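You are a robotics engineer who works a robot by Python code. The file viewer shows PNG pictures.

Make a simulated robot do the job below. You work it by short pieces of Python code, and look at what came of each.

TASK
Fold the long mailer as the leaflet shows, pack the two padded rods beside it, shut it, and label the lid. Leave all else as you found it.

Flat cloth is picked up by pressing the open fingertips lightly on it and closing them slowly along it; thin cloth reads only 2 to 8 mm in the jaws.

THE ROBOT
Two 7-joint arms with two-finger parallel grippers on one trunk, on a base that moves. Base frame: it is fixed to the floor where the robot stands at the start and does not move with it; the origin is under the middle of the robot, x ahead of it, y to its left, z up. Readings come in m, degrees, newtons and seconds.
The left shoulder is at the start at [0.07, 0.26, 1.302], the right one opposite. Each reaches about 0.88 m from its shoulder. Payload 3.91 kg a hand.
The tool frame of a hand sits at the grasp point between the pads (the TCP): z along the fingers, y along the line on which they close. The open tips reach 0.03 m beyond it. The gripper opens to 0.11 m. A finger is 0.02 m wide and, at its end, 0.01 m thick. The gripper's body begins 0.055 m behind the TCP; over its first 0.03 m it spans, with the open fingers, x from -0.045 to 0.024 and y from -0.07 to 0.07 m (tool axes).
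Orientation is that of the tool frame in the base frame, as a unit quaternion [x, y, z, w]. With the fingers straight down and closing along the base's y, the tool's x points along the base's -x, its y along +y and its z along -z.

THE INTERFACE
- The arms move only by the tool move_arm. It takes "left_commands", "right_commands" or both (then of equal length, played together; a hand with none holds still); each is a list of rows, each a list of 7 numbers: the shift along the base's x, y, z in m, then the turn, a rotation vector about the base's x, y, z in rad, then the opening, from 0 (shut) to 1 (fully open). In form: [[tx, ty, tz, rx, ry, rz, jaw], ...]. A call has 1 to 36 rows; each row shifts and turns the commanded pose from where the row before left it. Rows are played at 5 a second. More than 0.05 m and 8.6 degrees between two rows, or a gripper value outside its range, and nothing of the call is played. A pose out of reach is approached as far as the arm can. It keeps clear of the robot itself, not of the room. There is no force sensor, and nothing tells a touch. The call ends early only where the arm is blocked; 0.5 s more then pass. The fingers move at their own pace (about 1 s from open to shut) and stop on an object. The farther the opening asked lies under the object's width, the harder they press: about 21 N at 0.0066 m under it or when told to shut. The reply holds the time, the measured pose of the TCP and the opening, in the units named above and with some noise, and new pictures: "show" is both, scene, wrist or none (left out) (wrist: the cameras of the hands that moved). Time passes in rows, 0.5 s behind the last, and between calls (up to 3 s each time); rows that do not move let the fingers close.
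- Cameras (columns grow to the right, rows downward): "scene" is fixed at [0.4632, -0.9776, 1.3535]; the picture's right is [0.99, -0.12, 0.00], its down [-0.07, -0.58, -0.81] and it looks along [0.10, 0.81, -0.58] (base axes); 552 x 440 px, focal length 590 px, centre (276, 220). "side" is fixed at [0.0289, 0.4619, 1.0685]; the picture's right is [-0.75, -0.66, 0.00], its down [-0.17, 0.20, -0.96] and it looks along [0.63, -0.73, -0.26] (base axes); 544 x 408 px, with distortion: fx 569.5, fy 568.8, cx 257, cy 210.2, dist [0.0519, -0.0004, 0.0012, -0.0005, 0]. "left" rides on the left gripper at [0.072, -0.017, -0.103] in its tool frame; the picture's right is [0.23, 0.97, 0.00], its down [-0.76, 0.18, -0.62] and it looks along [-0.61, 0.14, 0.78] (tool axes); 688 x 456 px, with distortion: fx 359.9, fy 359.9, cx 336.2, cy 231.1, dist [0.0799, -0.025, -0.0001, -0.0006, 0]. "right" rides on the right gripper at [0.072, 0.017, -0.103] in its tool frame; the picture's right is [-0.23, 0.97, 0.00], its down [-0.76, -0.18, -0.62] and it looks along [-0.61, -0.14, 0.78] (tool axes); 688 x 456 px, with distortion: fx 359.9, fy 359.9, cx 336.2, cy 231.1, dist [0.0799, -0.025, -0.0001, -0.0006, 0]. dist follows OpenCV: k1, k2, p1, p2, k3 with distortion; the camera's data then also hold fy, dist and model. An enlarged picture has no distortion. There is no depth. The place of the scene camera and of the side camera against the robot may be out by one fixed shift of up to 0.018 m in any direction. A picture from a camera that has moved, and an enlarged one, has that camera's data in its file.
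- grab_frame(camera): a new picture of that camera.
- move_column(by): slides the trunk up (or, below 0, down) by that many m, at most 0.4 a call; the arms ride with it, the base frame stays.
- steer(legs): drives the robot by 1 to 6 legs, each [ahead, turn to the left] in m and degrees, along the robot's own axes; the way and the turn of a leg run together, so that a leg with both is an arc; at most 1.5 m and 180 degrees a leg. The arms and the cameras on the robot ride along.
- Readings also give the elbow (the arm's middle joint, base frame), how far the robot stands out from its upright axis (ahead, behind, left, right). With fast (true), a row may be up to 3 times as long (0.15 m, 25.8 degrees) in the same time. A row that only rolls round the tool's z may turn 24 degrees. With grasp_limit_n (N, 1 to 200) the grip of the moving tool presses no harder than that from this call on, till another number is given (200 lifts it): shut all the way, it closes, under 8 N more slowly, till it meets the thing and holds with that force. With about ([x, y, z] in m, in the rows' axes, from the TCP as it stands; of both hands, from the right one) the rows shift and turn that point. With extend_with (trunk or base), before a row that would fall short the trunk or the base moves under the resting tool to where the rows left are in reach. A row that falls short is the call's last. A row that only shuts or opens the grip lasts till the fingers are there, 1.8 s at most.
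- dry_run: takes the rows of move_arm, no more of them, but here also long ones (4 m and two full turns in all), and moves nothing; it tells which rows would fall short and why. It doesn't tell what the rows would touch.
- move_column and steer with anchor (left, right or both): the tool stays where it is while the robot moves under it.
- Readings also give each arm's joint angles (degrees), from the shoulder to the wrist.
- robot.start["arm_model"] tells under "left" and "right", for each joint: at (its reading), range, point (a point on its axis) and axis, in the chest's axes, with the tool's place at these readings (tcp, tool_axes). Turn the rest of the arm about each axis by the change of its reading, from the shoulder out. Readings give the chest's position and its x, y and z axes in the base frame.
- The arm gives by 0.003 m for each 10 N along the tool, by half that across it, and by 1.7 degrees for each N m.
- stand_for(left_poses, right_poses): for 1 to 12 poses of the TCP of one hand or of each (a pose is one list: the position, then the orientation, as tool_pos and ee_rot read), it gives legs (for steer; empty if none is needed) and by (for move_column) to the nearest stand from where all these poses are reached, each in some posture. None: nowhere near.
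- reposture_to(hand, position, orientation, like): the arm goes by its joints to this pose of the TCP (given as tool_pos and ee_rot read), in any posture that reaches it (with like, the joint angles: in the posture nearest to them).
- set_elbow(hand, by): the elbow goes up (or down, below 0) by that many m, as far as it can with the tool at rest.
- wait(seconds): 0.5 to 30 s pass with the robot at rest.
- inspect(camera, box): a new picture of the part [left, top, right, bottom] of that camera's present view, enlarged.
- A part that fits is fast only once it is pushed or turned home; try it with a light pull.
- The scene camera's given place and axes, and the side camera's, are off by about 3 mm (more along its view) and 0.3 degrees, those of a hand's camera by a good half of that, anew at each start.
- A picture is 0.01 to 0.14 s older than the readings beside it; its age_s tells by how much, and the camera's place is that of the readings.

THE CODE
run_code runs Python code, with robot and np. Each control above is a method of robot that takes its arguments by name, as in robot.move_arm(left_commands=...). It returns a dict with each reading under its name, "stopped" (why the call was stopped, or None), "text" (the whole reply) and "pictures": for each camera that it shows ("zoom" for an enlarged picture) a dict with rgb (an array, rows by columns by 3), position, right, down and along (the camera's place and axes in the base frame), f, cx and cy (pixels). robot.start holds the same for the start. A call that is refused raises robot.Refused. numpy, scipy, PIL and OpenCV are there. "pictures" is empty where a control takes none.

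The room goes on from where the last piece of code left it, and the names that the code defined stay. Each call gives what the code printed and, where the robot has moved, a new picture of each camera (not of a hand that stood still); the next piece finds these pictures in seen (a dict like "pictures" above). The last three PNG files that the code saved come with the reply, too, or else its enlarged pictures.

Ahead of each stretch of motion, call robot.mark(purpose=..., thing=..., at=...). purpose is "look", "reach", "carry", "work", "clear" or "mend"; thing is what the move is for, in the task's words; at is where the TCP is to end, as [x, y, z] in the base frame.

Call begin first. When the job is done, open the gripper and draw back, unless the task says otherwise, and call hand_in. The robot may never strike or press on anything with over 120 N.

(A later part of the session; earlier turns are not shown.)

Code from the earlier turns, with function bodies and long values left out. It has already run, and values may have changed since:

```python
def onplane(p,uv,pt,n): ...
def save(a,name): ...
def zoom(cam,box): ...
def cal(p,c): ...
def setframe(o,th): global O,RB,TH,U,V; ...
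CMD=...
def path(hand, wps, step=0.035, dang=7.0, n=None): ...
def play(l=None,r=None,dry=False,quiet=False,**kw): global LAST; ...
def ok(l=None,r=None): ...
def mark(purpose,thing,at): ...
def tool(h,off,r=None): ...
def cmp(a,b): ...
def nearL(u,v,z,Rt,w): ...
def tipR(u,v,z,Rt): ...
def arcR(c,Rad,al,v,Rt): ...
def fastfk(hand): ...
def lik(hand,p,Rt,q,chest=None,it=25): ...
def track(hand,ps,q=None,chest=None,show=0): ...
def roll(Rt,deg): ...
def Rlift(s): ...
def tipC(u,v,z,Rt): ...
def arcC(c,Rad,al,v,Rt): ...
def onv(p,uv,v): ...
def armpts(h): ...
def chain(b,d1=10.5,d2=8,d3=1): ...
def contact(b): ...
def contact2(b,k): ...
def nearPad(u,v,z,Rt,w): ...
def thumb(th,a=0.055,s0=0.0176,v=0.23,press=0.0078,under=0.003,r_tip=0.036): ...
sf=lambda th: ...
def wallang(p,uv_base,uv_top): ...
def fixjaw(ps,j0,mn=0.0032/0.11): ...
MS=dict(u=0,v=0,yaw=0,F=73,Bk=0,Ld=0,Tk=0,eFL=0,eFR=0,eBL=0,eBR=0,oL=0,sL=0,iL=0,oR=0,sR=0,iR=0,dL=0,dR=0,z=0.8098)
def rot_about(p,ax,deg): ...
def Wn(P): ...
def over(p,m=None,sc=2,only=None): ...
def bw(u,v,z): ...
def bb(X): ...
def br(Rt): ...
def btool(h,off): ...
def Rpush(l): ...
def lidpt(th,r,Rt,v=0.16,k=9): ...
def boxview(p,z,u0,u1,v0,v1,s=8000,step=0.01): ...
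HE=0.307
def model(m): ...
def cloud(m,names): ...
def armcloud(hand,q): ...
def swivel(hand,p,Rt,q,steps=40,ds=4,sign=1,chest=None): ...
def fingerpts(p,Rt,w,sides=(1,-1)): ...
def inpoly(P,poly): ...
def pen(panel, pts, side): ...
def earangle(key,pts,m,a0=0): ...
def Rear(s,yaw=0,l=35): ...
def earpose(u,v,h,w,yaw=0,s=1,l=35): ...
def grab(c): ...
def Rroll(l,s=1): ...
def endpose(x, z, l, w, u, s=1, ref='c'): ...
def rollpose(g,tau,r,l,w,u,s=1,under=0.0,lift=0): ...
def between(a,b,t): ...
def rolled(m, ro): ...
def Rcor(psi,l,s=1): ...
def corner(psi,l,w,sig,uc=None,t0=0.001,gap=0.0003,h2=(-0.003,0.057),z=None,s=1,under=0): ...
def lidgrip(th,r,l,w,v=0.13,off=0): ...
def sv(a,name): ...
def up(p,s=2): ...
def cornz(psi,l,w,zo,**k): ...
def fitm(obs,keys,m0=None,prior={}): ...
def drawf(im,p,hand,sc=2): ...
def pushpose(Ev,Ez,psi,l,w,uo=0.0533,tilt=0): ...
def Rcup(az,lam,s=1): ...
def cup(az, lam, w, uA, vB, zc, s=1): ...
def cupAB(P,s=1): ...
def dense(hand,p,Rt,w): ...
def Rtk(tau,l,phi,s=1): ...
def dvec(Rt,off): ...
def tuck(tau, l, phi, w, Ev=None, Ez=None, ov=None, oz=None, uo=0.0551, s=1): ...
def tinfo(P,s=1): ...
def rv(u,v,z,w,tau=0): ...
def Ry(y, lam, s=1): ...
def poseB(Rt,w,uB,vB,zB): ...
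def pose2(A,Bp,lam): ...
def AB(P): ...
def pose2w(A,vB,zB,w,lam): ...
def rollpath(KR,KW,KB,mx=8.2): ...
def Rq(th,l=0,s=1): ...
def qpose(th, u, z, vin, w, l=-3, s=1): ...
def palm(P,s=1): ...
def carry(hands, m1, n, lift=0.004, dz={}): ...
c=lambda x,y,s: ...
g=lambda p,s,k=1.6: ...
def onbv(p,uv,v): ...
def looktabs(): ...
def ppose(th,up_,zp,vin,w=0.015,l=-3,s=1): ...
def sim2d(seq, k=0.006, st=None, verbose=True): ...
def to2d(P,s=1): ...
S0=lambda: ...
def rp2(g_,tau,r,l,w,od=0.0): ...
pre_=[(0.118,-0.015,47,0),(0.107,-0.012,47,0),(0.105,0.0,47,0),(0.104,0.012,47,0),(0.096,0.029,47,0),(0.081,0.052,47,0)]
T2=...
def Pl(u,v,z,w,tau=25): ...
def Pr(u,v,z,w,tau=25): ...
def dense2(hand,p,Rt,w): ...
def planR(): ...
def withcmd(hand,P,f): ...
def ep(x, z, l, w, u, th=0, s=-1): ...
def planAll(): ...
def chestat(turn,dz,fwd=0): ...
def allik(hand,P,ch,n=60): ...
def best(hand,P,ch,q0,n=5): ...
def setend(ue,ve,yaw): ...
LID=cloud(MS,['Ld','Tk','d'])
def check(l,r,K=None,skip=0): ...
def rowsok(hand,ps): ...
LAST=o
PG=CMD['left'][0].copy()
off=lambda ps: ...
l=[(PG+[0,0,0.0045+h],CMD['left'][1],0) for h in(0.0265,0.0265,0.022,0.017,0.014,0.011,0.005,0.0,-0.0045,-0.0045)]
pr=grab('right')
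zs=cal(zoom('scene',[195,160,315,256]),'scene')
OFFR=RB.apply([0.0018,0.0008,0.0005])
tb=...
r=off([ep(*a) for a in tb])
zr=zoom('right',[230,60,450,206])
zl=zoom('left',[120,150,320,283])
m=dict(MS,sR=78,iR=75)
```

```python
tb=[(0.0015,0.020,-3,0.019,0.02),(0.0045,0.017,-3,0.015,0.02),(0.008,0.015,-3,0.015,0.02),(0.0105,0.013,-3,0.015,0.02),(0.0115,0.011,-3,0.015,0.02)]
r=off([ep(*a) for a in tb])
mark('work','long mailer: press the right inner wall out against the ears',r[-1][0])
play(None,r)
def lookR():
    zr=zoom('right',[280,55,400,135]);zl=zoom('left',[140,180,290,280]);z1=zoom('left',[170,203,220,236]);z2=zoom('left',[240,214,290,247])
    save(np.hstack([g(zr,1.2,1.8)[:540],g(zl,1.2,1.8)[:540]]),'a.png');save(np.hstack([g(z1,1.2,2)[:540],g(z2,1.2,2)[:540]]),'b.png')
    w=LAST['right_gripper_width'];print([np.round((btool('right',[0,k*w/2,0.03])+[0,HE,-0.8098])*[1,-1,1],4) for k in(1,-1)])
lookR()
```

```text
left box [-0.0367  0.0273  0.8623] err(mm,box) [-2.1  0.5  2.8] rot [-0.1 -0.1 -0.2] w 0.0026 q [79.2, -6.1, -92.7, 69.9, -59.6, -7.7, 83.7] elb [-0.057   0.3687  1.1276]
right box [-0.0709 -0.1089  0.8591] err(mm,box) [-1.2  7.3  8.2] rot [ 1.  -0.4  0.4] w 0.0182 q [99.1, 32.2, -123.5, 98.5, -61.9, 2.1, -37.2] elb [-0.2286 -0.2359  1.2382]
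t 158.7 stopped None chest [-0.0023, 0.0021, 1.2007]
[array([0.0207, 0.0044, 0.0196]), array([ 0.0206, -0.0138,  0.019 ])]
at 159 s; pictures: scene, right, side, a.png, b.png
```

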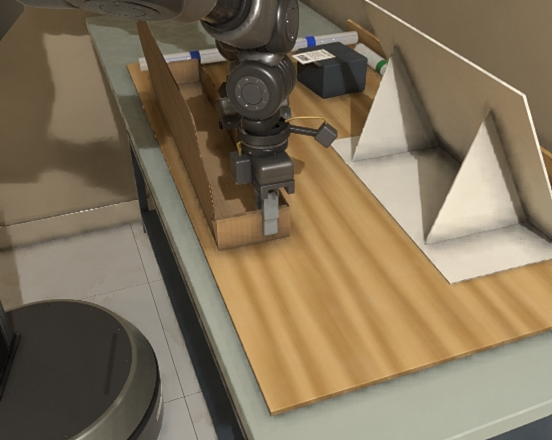

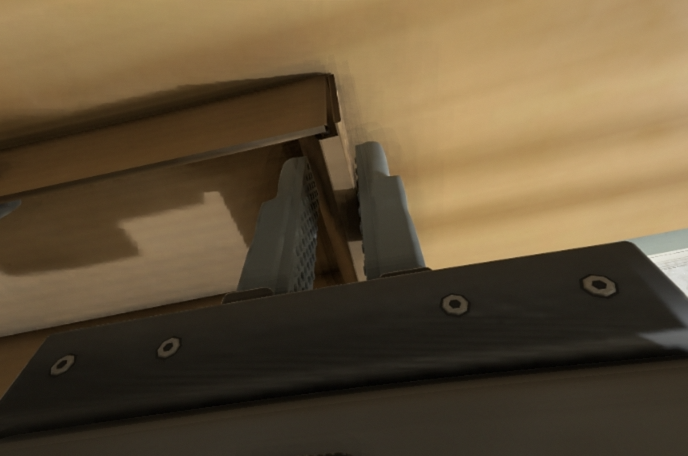

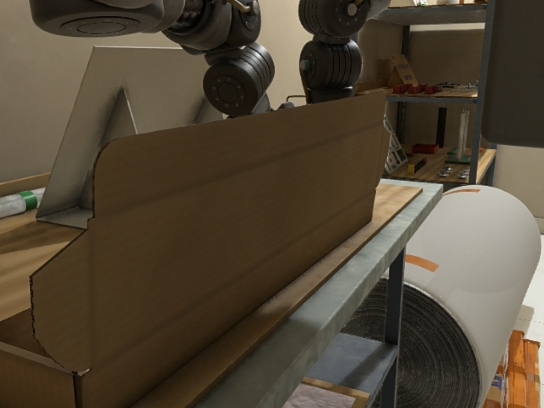

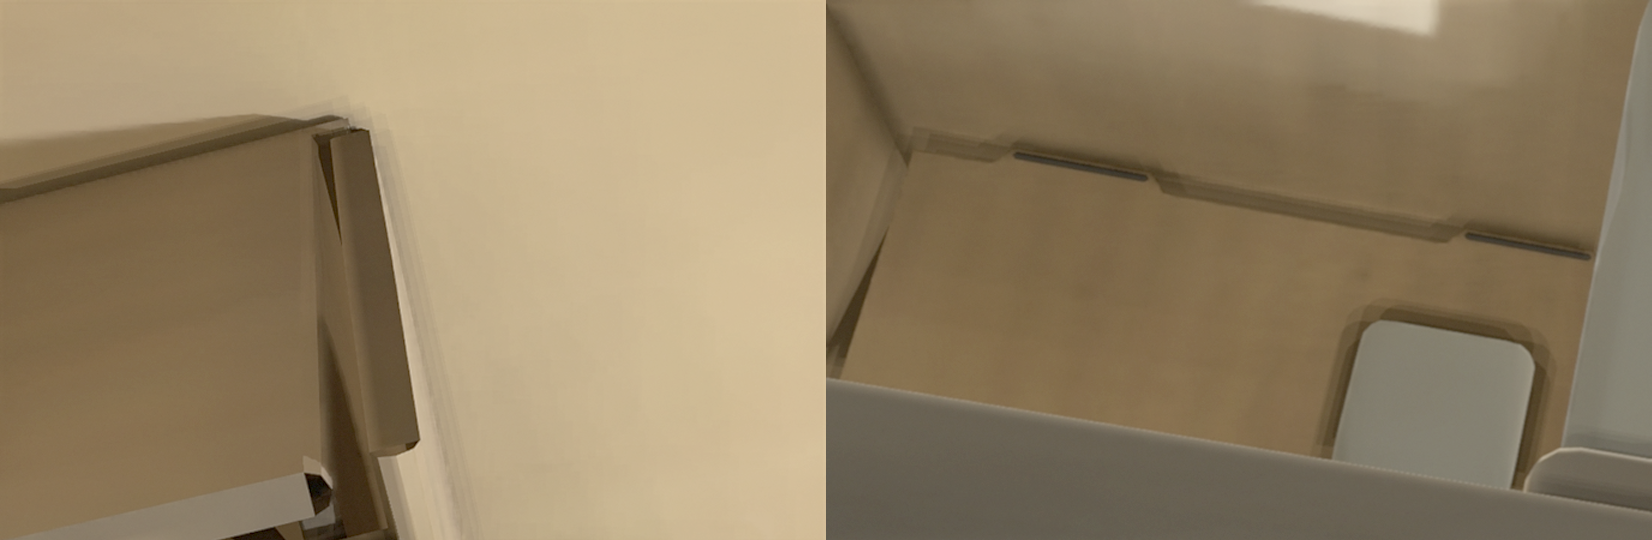

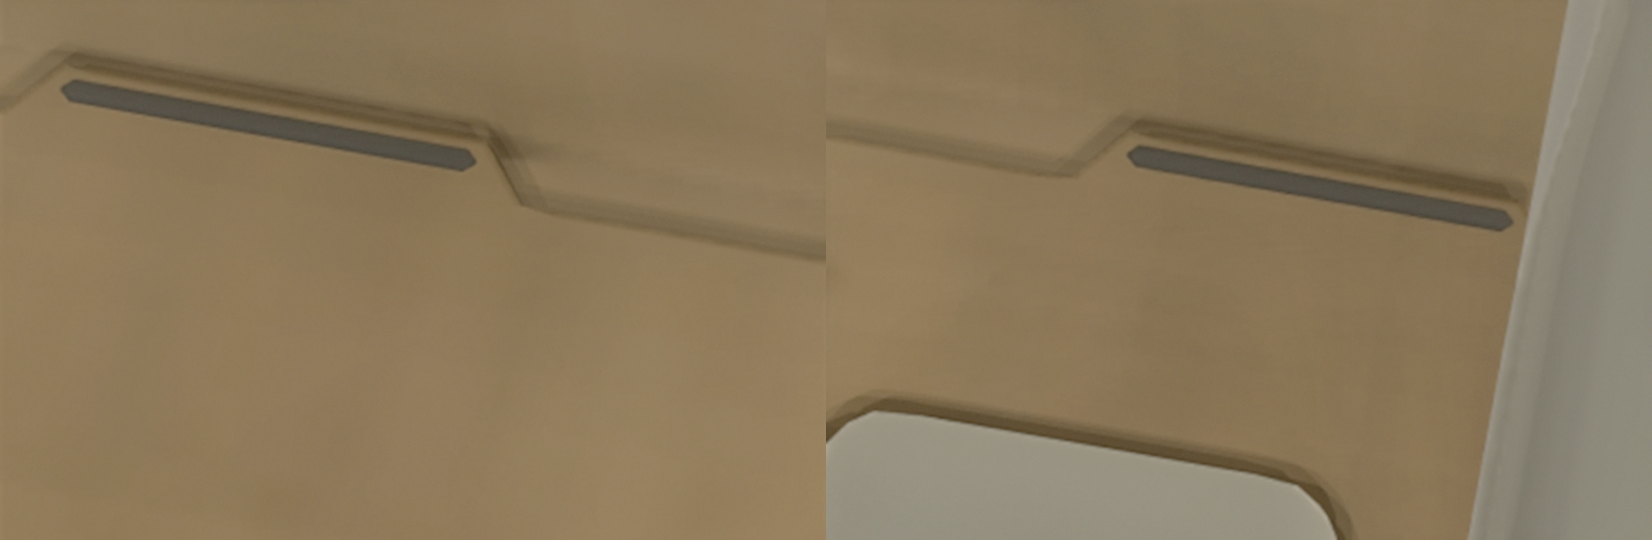

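```python
r=off([ep(0.0115,0.018,-3,0.015,0.021),ep(0.0135,0.0212,-3,0.015,0.022),ep(0.0155,0.0215,-3,0.015,0.022)])
play(None,r);lookR()
```

```text
left box [-0.0364  0.0245  0.8629] err(mm,box) [-1.9 -2.3  3.4] rot [-0.5  0.   0. ] w 0.0026 q [79.1, -6.2, -92.5, 70.0, -59.4, -7.9, 83.9] elb [-0.057   0.3687  1.1276]
right box [-0.0685 -0.1138  0.8594] err(mm,box) [-0.7  6.5 -2. ] rot [0.9 0.1 0.1] w 0.0161 q [99.4, 32.4, -123.5, 98.0, -62.5, 2.9, -37.8] elb [-0.23   -0.2382  1.2383]
t 159.7 stopped None chest [0.0009, -0.0009, 1.2008]
[array([0.0229, 0.0082, 0.0199]), array([ 0.0229, -0.0079,  0.0193])]
at 160 s; pictures: scene, right, left, side, a.png, b.png
```

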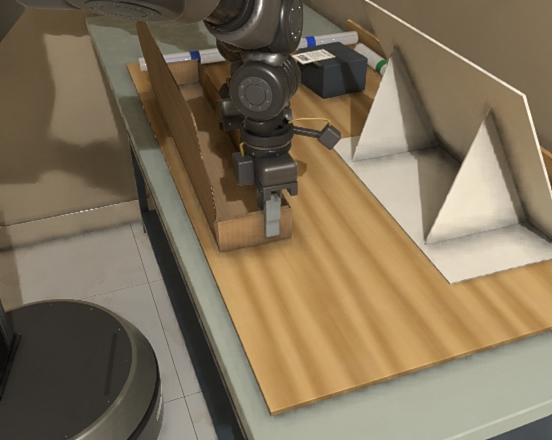

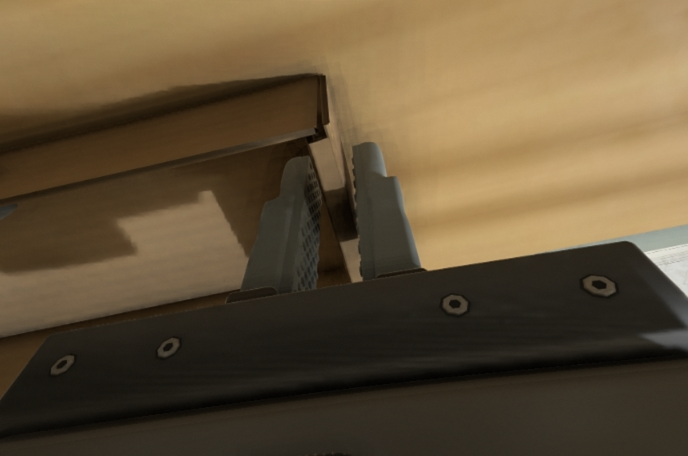

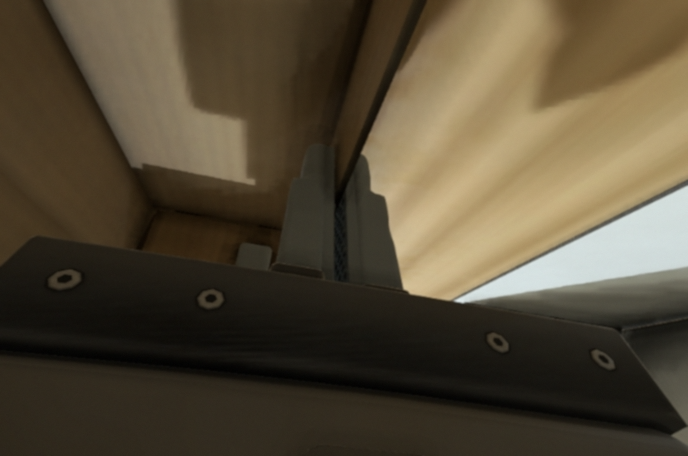

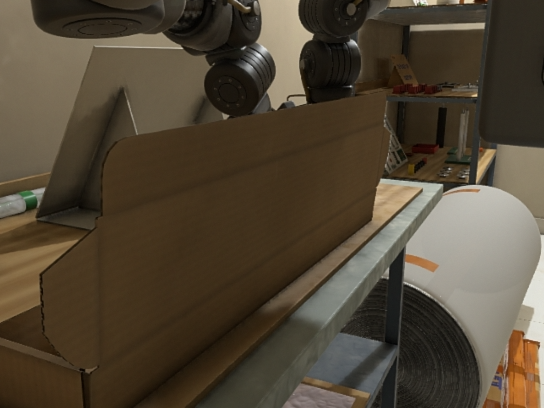

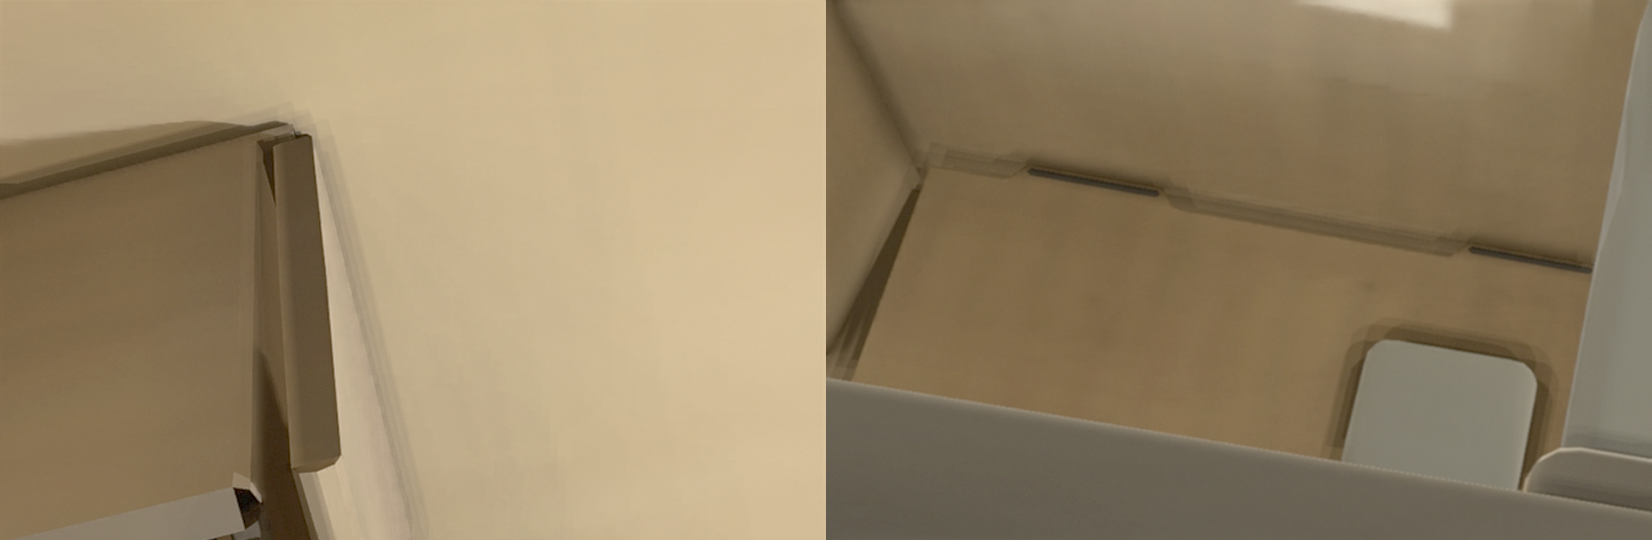

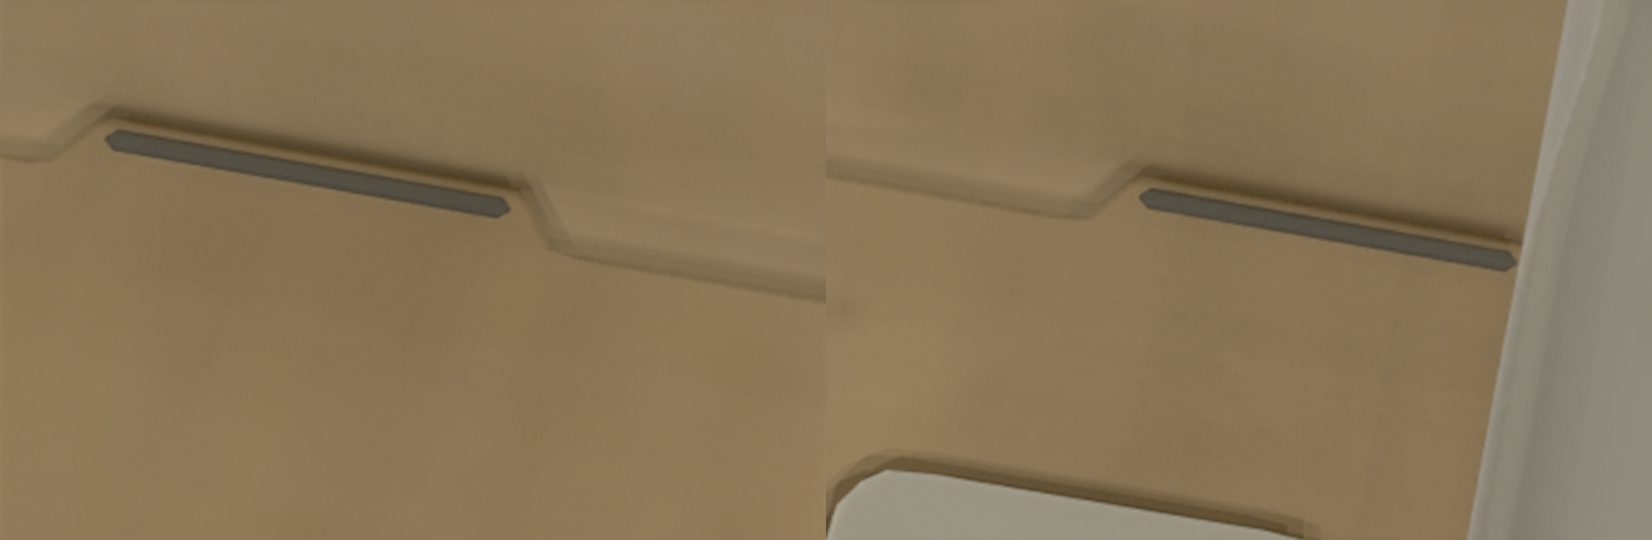

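```python
p_,R_,j_=CMD['right'];ev=bw(0,1,0)-bw(0,0,0)
play(None,[(p_+[0,0,0.001],R_,0),(p_+[0,0,0.001]+0.001*ev,R_,0)]);lookR()
```

```text
left box [-0.0365  0.0244  0.8629] err(mm,box) [-2.  -2.4  3.4] rot [-0.5  0.   0. ] w 0.0026 q [79.1, -6.1, -92.5, 70.1, -59.3, -7.9, 83.9] elb [-0.057   0.3687  1.1276]
right box [-0.0686 -0.116   0.8604] err(mm,box) [-0.8  3.3 -2. ] rot [ 0.9 -0.   0.1] w 0.0077 q [99.5, 32.5, -123.5, 98.0, -62.6, 2.9, -37.9] elb [-0.2301 -0.2394  1.2397]
t 160.2 stopped None chest [0.0001, 0.0, 1.2005]
[array([0.0229, 0.0063, 0.0208]), array([ 0.0229, -0.0014,  0.0205])]
at 160 s; pictures: scene, right, side, a.png, b.png
```

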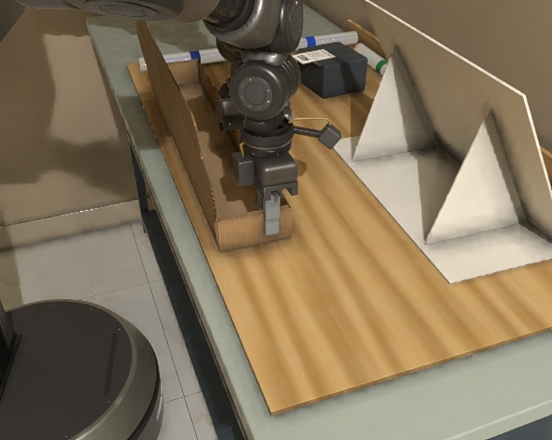

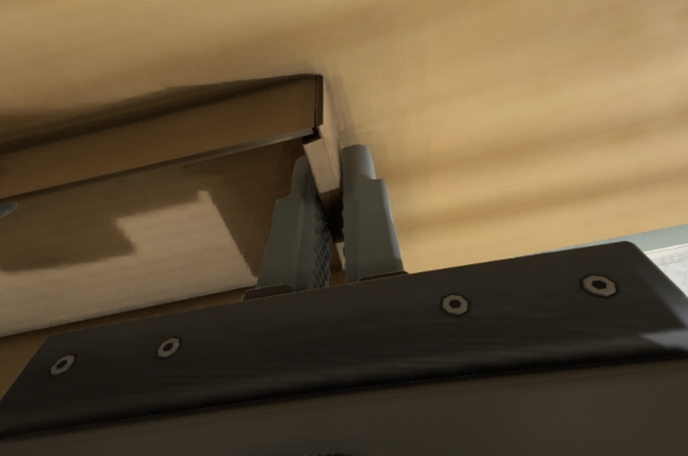

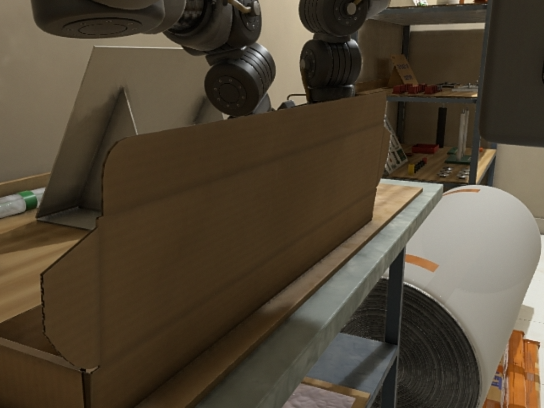

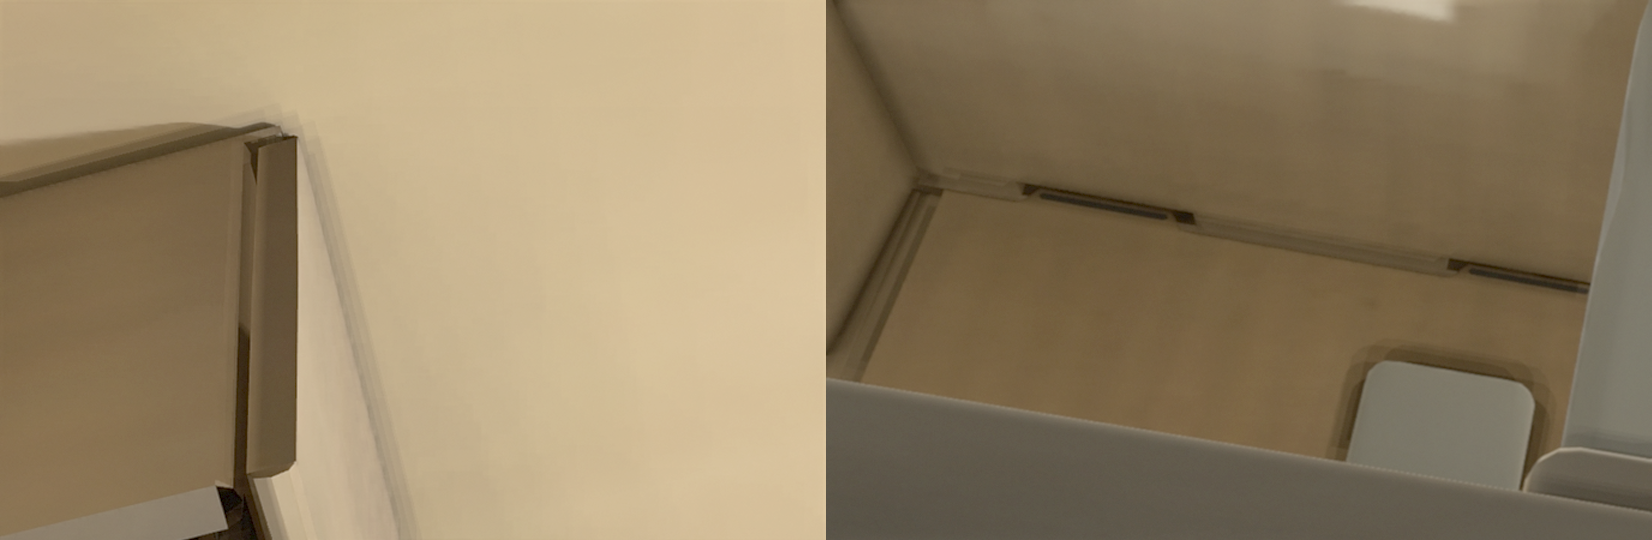

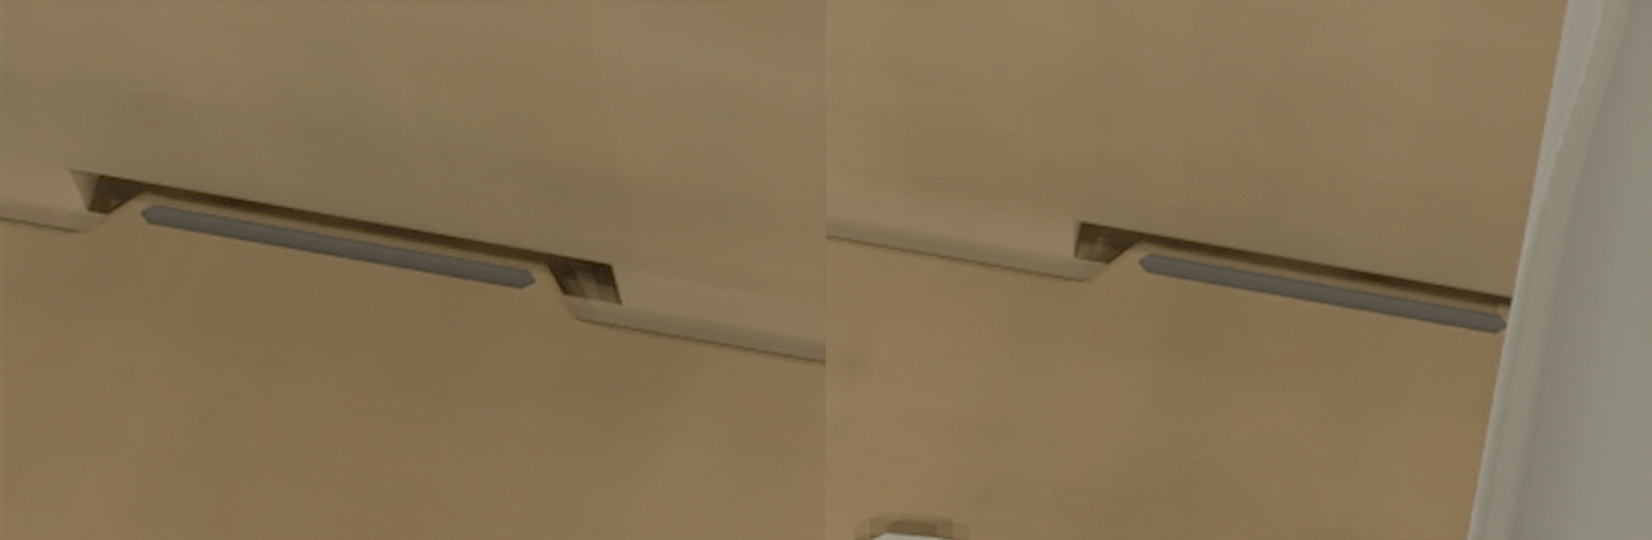

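```python
p_,R_,j_=CMD['right'];tc=bb(p_+R_.apply([0,0,0.03]));print(tc-[0,-HE,0.8098])
P1=ep(-tc[1]-HE+0.0008,0.016,-6,0,tc[0]);P2=ep(-tc[1]-HE+0.0008,0.002,-6,0,tc[0])
mark('work','long mailer: press the right inner wall down, tabs into the slots',P2[0])
play(None,path('right',[P1+(1,),P2+(3,)]));lookR()
```

```text
[ 0.0238 -0.0062  0.0226]
left box [-0.0366  0.0244  0.8629] err(mm,box) [-2.1 -2.4  3.4] rot [-0.5 -0.3  0.2] w 0.0026 q [79.0, -6.2, -92.6, 69.8, -59.2, -7.9, 83.7] elb [-0.0569  0.3689  1.1283]
right box [-0.068  -0.1156  0.8512] err(mm,box) [-0.3  2.9  9.6] rot [ 1.7 -0.6  0. ] w 0.0094 q [98.2, 31.0, -124.0, 97.3, -63.0, 0.5, -37.0] elb [-0.2234 -0.2313  1.2322]
t 161.3 stopped None chest [-0.0017, -0.0002, 1.2005]
[array([0.0238, 0.0079, 0.0118]), array([ 0.0238, -0.0015,  0.0111])]
at 161 s; pictures: scene, right, side, a.png, b.png
```

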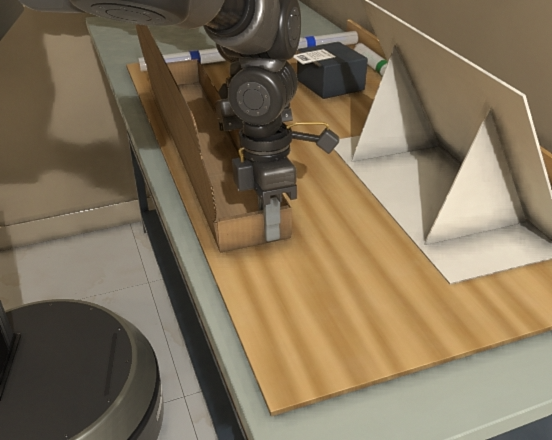

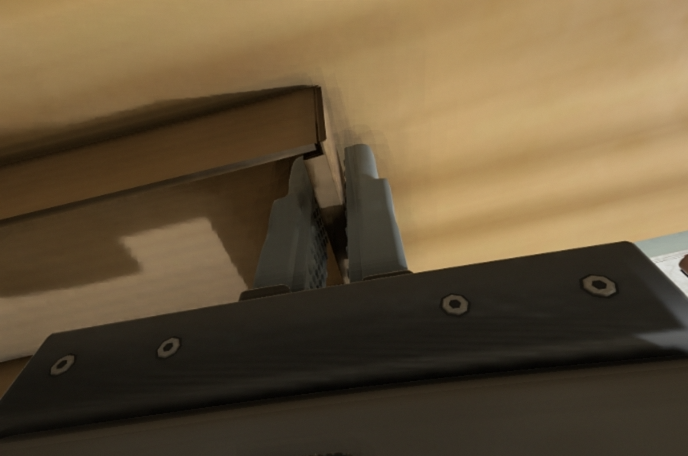

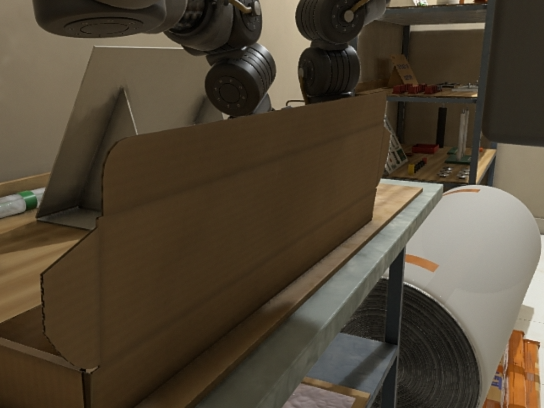

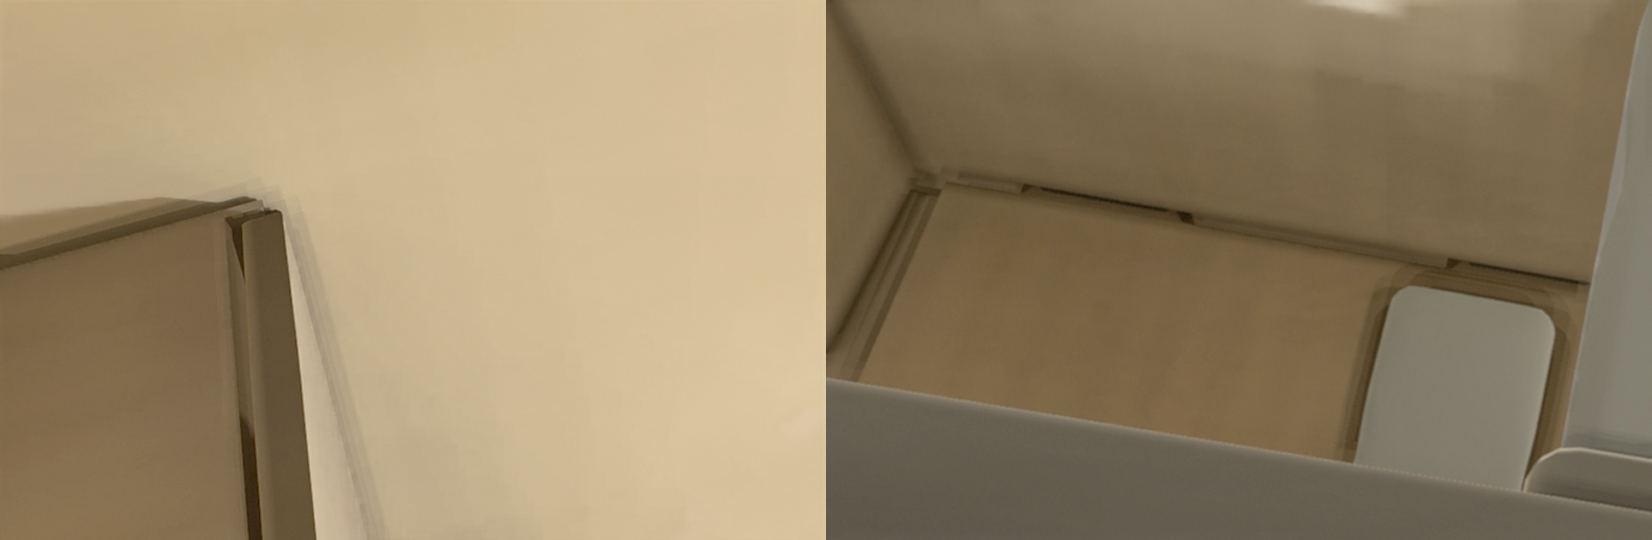

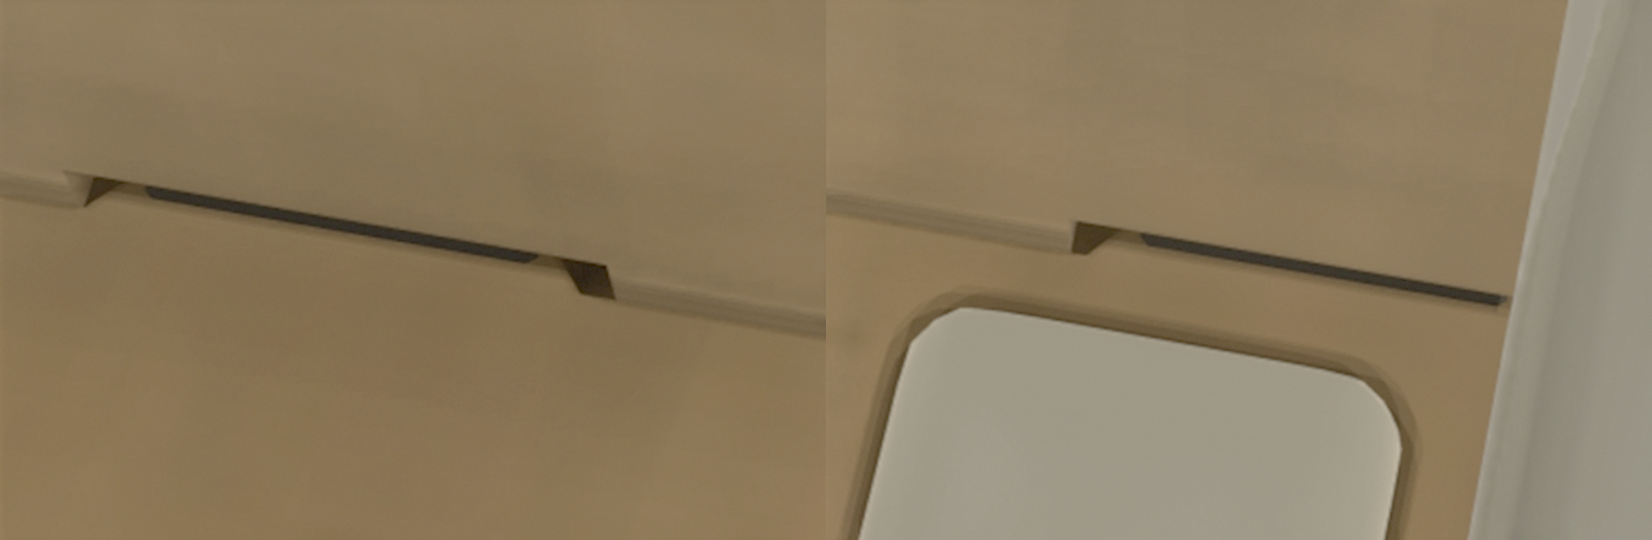

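```python
P1=ep(0.0032+0.0005,0.0095,-4,0,0.0238);P2=ep(0.0025+0.011,0.012,-2,0.022,0.0238)
mark('clear','long mailer: let go of the right end wall',P2[0])
play(None,[P1,P2]);lookR()
```

```text
left box [-0.0361  0.025   0.8632] err(mm,box) [-1.5 -1.8  3.7] rot [-0.4  0.1 -0. ] w 0.0026 q [79.1, -5.9, -92.5, 70.4, -59.5, -7.9, 84.0] elb [-0.0542  0.3712  1.1292]
right box [-0.0702 -0.1165  0.8498] err(mm,box) [-2.5 -0.3 -1.6] rot [-0.2 -0.2 -0.2] w 0.0221 q [98.1, 32.5, -123.4, 97.4, -62.0, 1.7, -37.9] elb [-0.2259 -0.2388  1.231 ]
t 162.4 stopped None chest [0.0007, 0.0, 1.2007]
[array([0.0214, 0.014 , 0.0104]), array([ 0.0215, -0.008 ,  0.0096])]
at 162 s; pictures: scene, right, side, a.png, b.png
```

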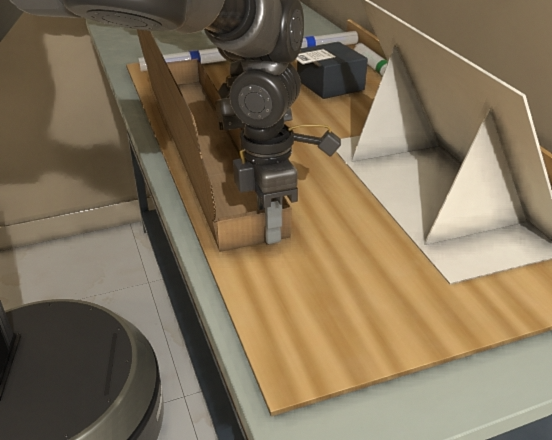

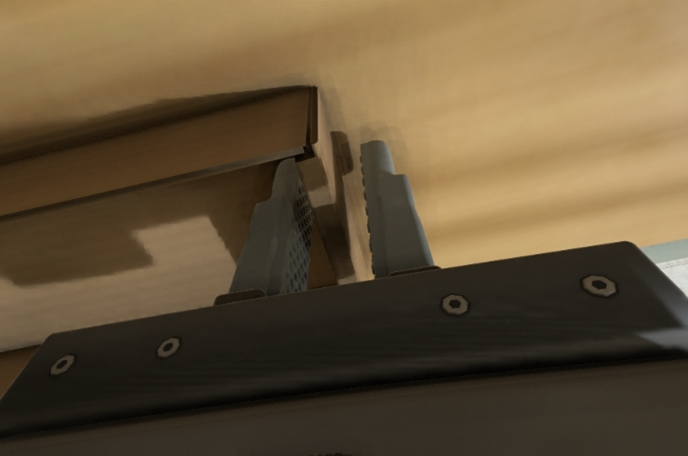

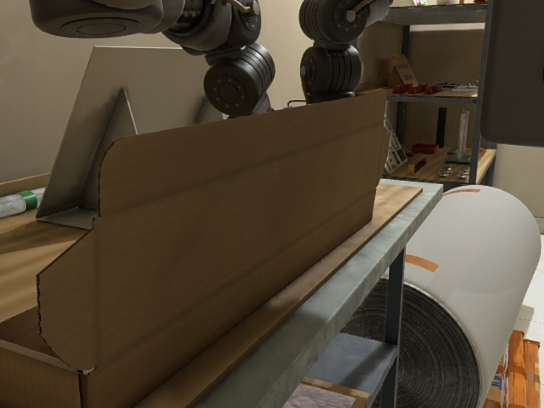

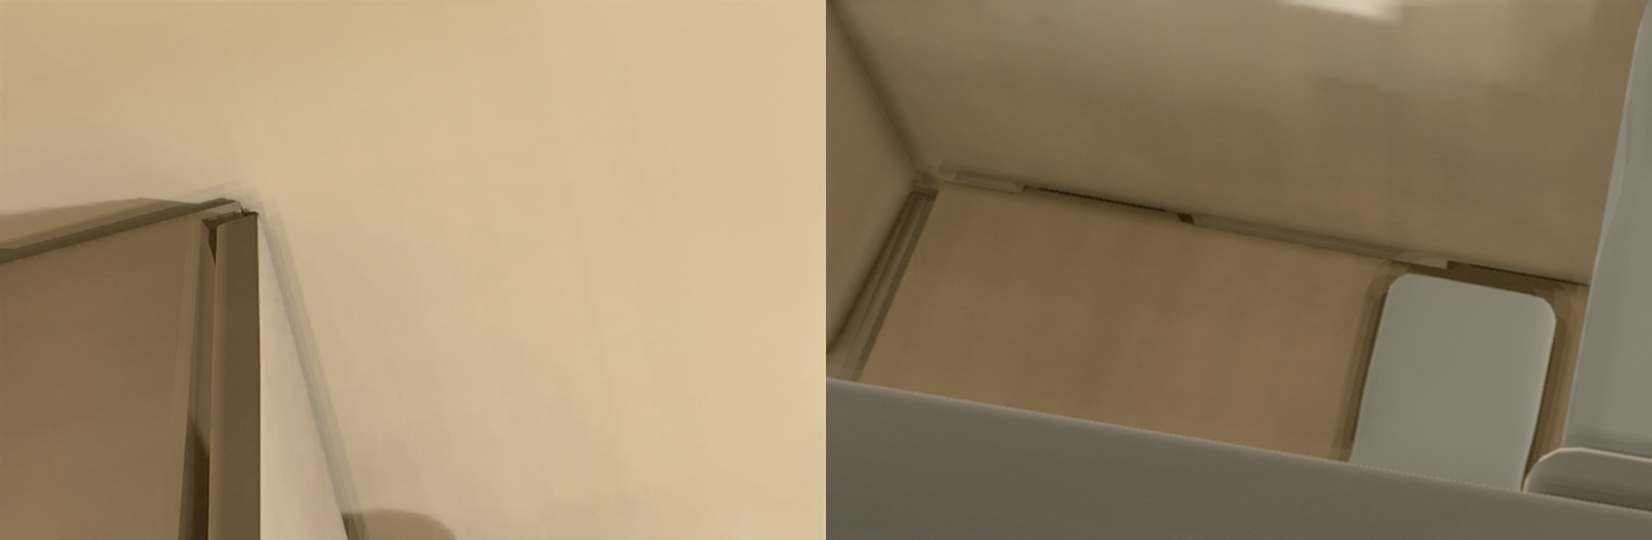

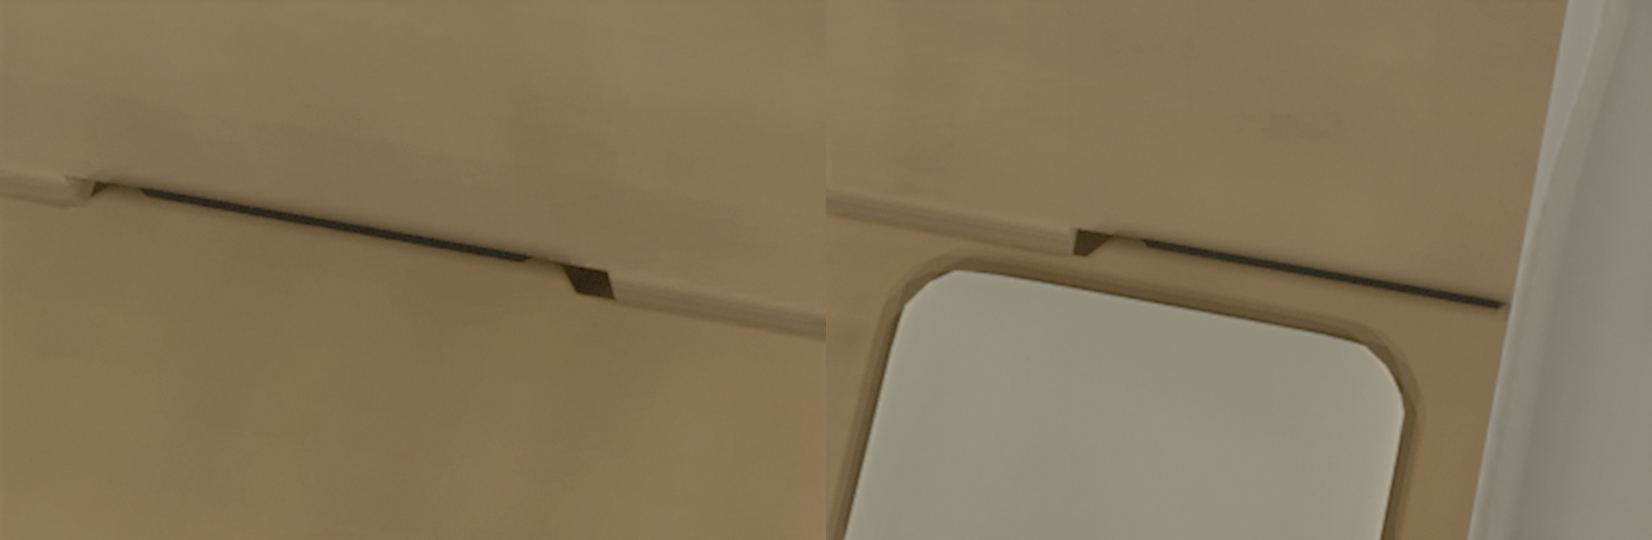

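```python
MS.update(oR=89.5,sR=90,iR=90,v=0.189,yaw=-0.4,u=-0.0868)
zs=cal(zoom('scene',[195,160,315,256]),'scene');zt=cal(zoom('scene',[130,0,270,112]),'scene');zd=cal(zoom('side',[20,120,220,400]),'side');ze=cal(zoom('side',[310,70,430,240]),'side')
save(np.hstack([over(zs,MS,1.5,['bot','oR','Bk','F','dR']),over(zt,MS,1.5,['oL','Bk','F','Tk','dL'])]),'a.png')
a_=over(zd,MS,2,['oL','Bk','Ld','Tk','dL']);b_=over(ze,MS,2,['Bk','Ld','Tk','dR']);print(a_.shape,b_.shape);h=min(len(a_),len(b_));save(np.hstack([a_[:h],b_[:h]]),'b.png')
```

```text
(820, 1088, 3) (820, 1088, 3)
at 162 s; pictures: a.png
```

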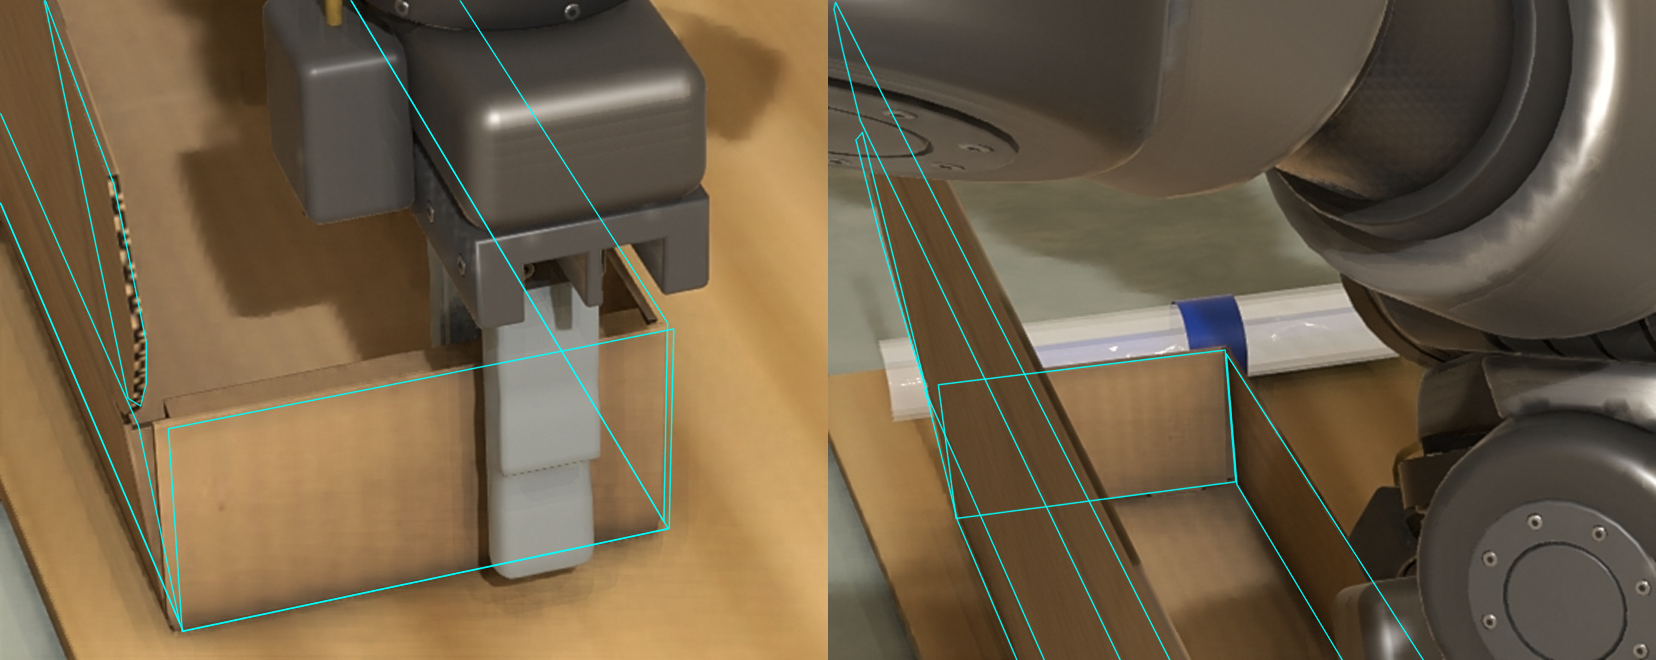

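```python
MS.update(u=-0.0876,yaw=-0.6,v=0.1895)
a_=over(zd,MS,1.5,['oL','Bk','Ld','Tk','dL']);b_=over(ze,MS,1.5,['Bk','Ld','Tk','dR']);save(np.hstack([a_,b_]),'c.png')
```

```text
at 162 s; pictures: c.png
```

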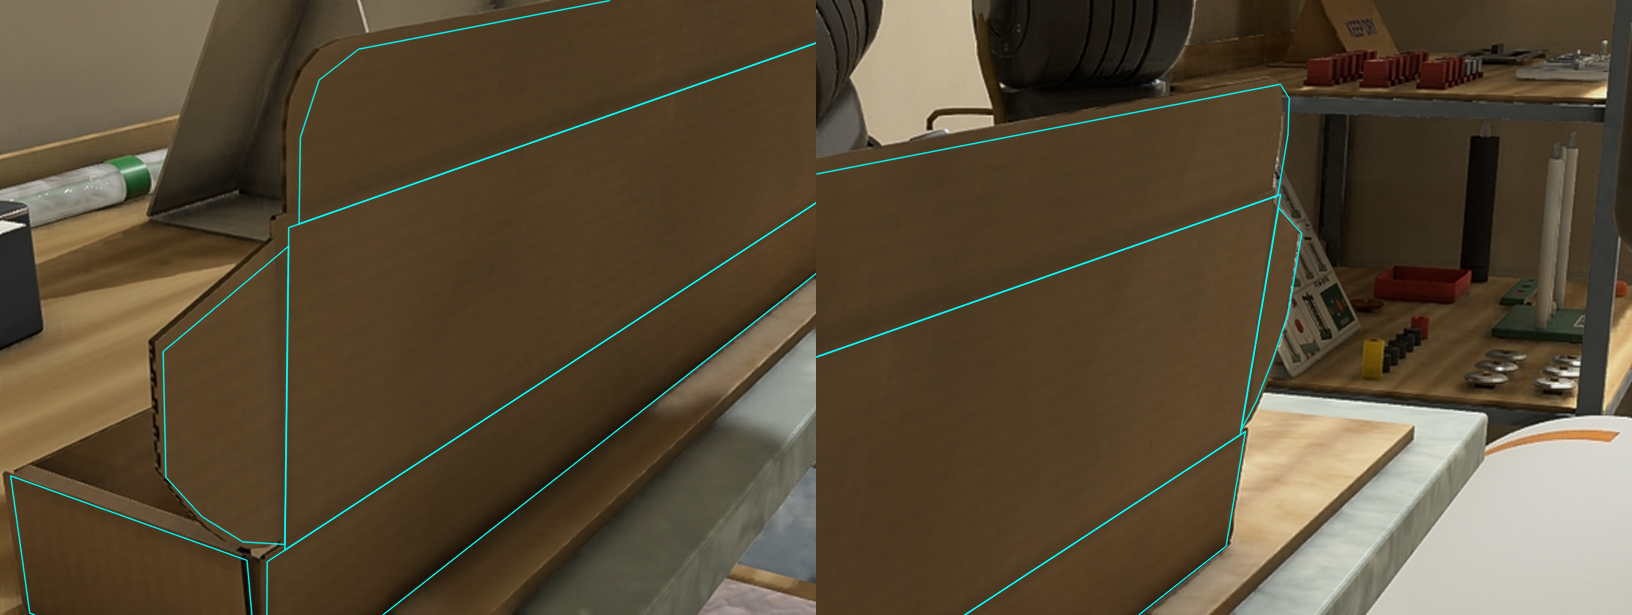

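```python
M_=model(MS);print(np.round(M_['Ld'],3))
obs=[(zd,c(152,343,1.5),'dL',4),(zd,c(156,472,1.5),'dL',3),(zd,c(276,217,1.5),'Ld',3),(zd,c(9,474,1.5),'oL',2),(zd,c(244,560,1.5),'oL',3),(zs,c(172,629,1.5),'oR',0),(zs,c(158,424,1.5),'oR',3),(zs,c(113,176,1.5),'dR',4),(zs,c(666,323,1.5),'oR',2)]
f_=fitm(obs,['u','v','yaw','Bk'],MS);MS.update(f_)
for uv in[(830-816,160),(1000-816,127),(1260-816,80)]:
    o=bw(-0.069,0,0);X=onplane(ze,c(*uv,1.5),o,bw(-0.069+1,0,0)-o);print(np.round(bb(X)-[0,0,0.8098],4))
print(np.round([bb(x)-[0,0,0.8098] for x in Wn(model(MS)['Tk'])],4))
```

```text
[[-0.161 -0.107  0.965]
 [-0.15  -0.107  0.862]
 [-0.144  0.487  0.862]
 [-0.155  0.487  0.965]]
{'u': -0.087, 'v': 0.1896, 'yaw': -0.6922, 'Bk': 85.1639} res [1.1 0.4 1.9 0.3 0.3 0.2 0.6 0.9 1.3]
[-0.069   0.0901  0.2025]
[-0.069  -0.0133  0.203 ]
[-0.069  -0.2646  0.2029]
[[-0.067   0.293   0.1554]
 [-0.0691  0.293   0.1804]
 [-0.0703  0.286   0.1953]
 [-0.0709  0.27    0.2018]
 [-0.0709 -0.27    0.2018]
 [-0.0703 -0.286   0.1953]
 [-0.0691 -0.293   0.1804]
 [-0.067  -0.293   0.1554]]
at 162 s; pictures: none, as the robot has not moved
```

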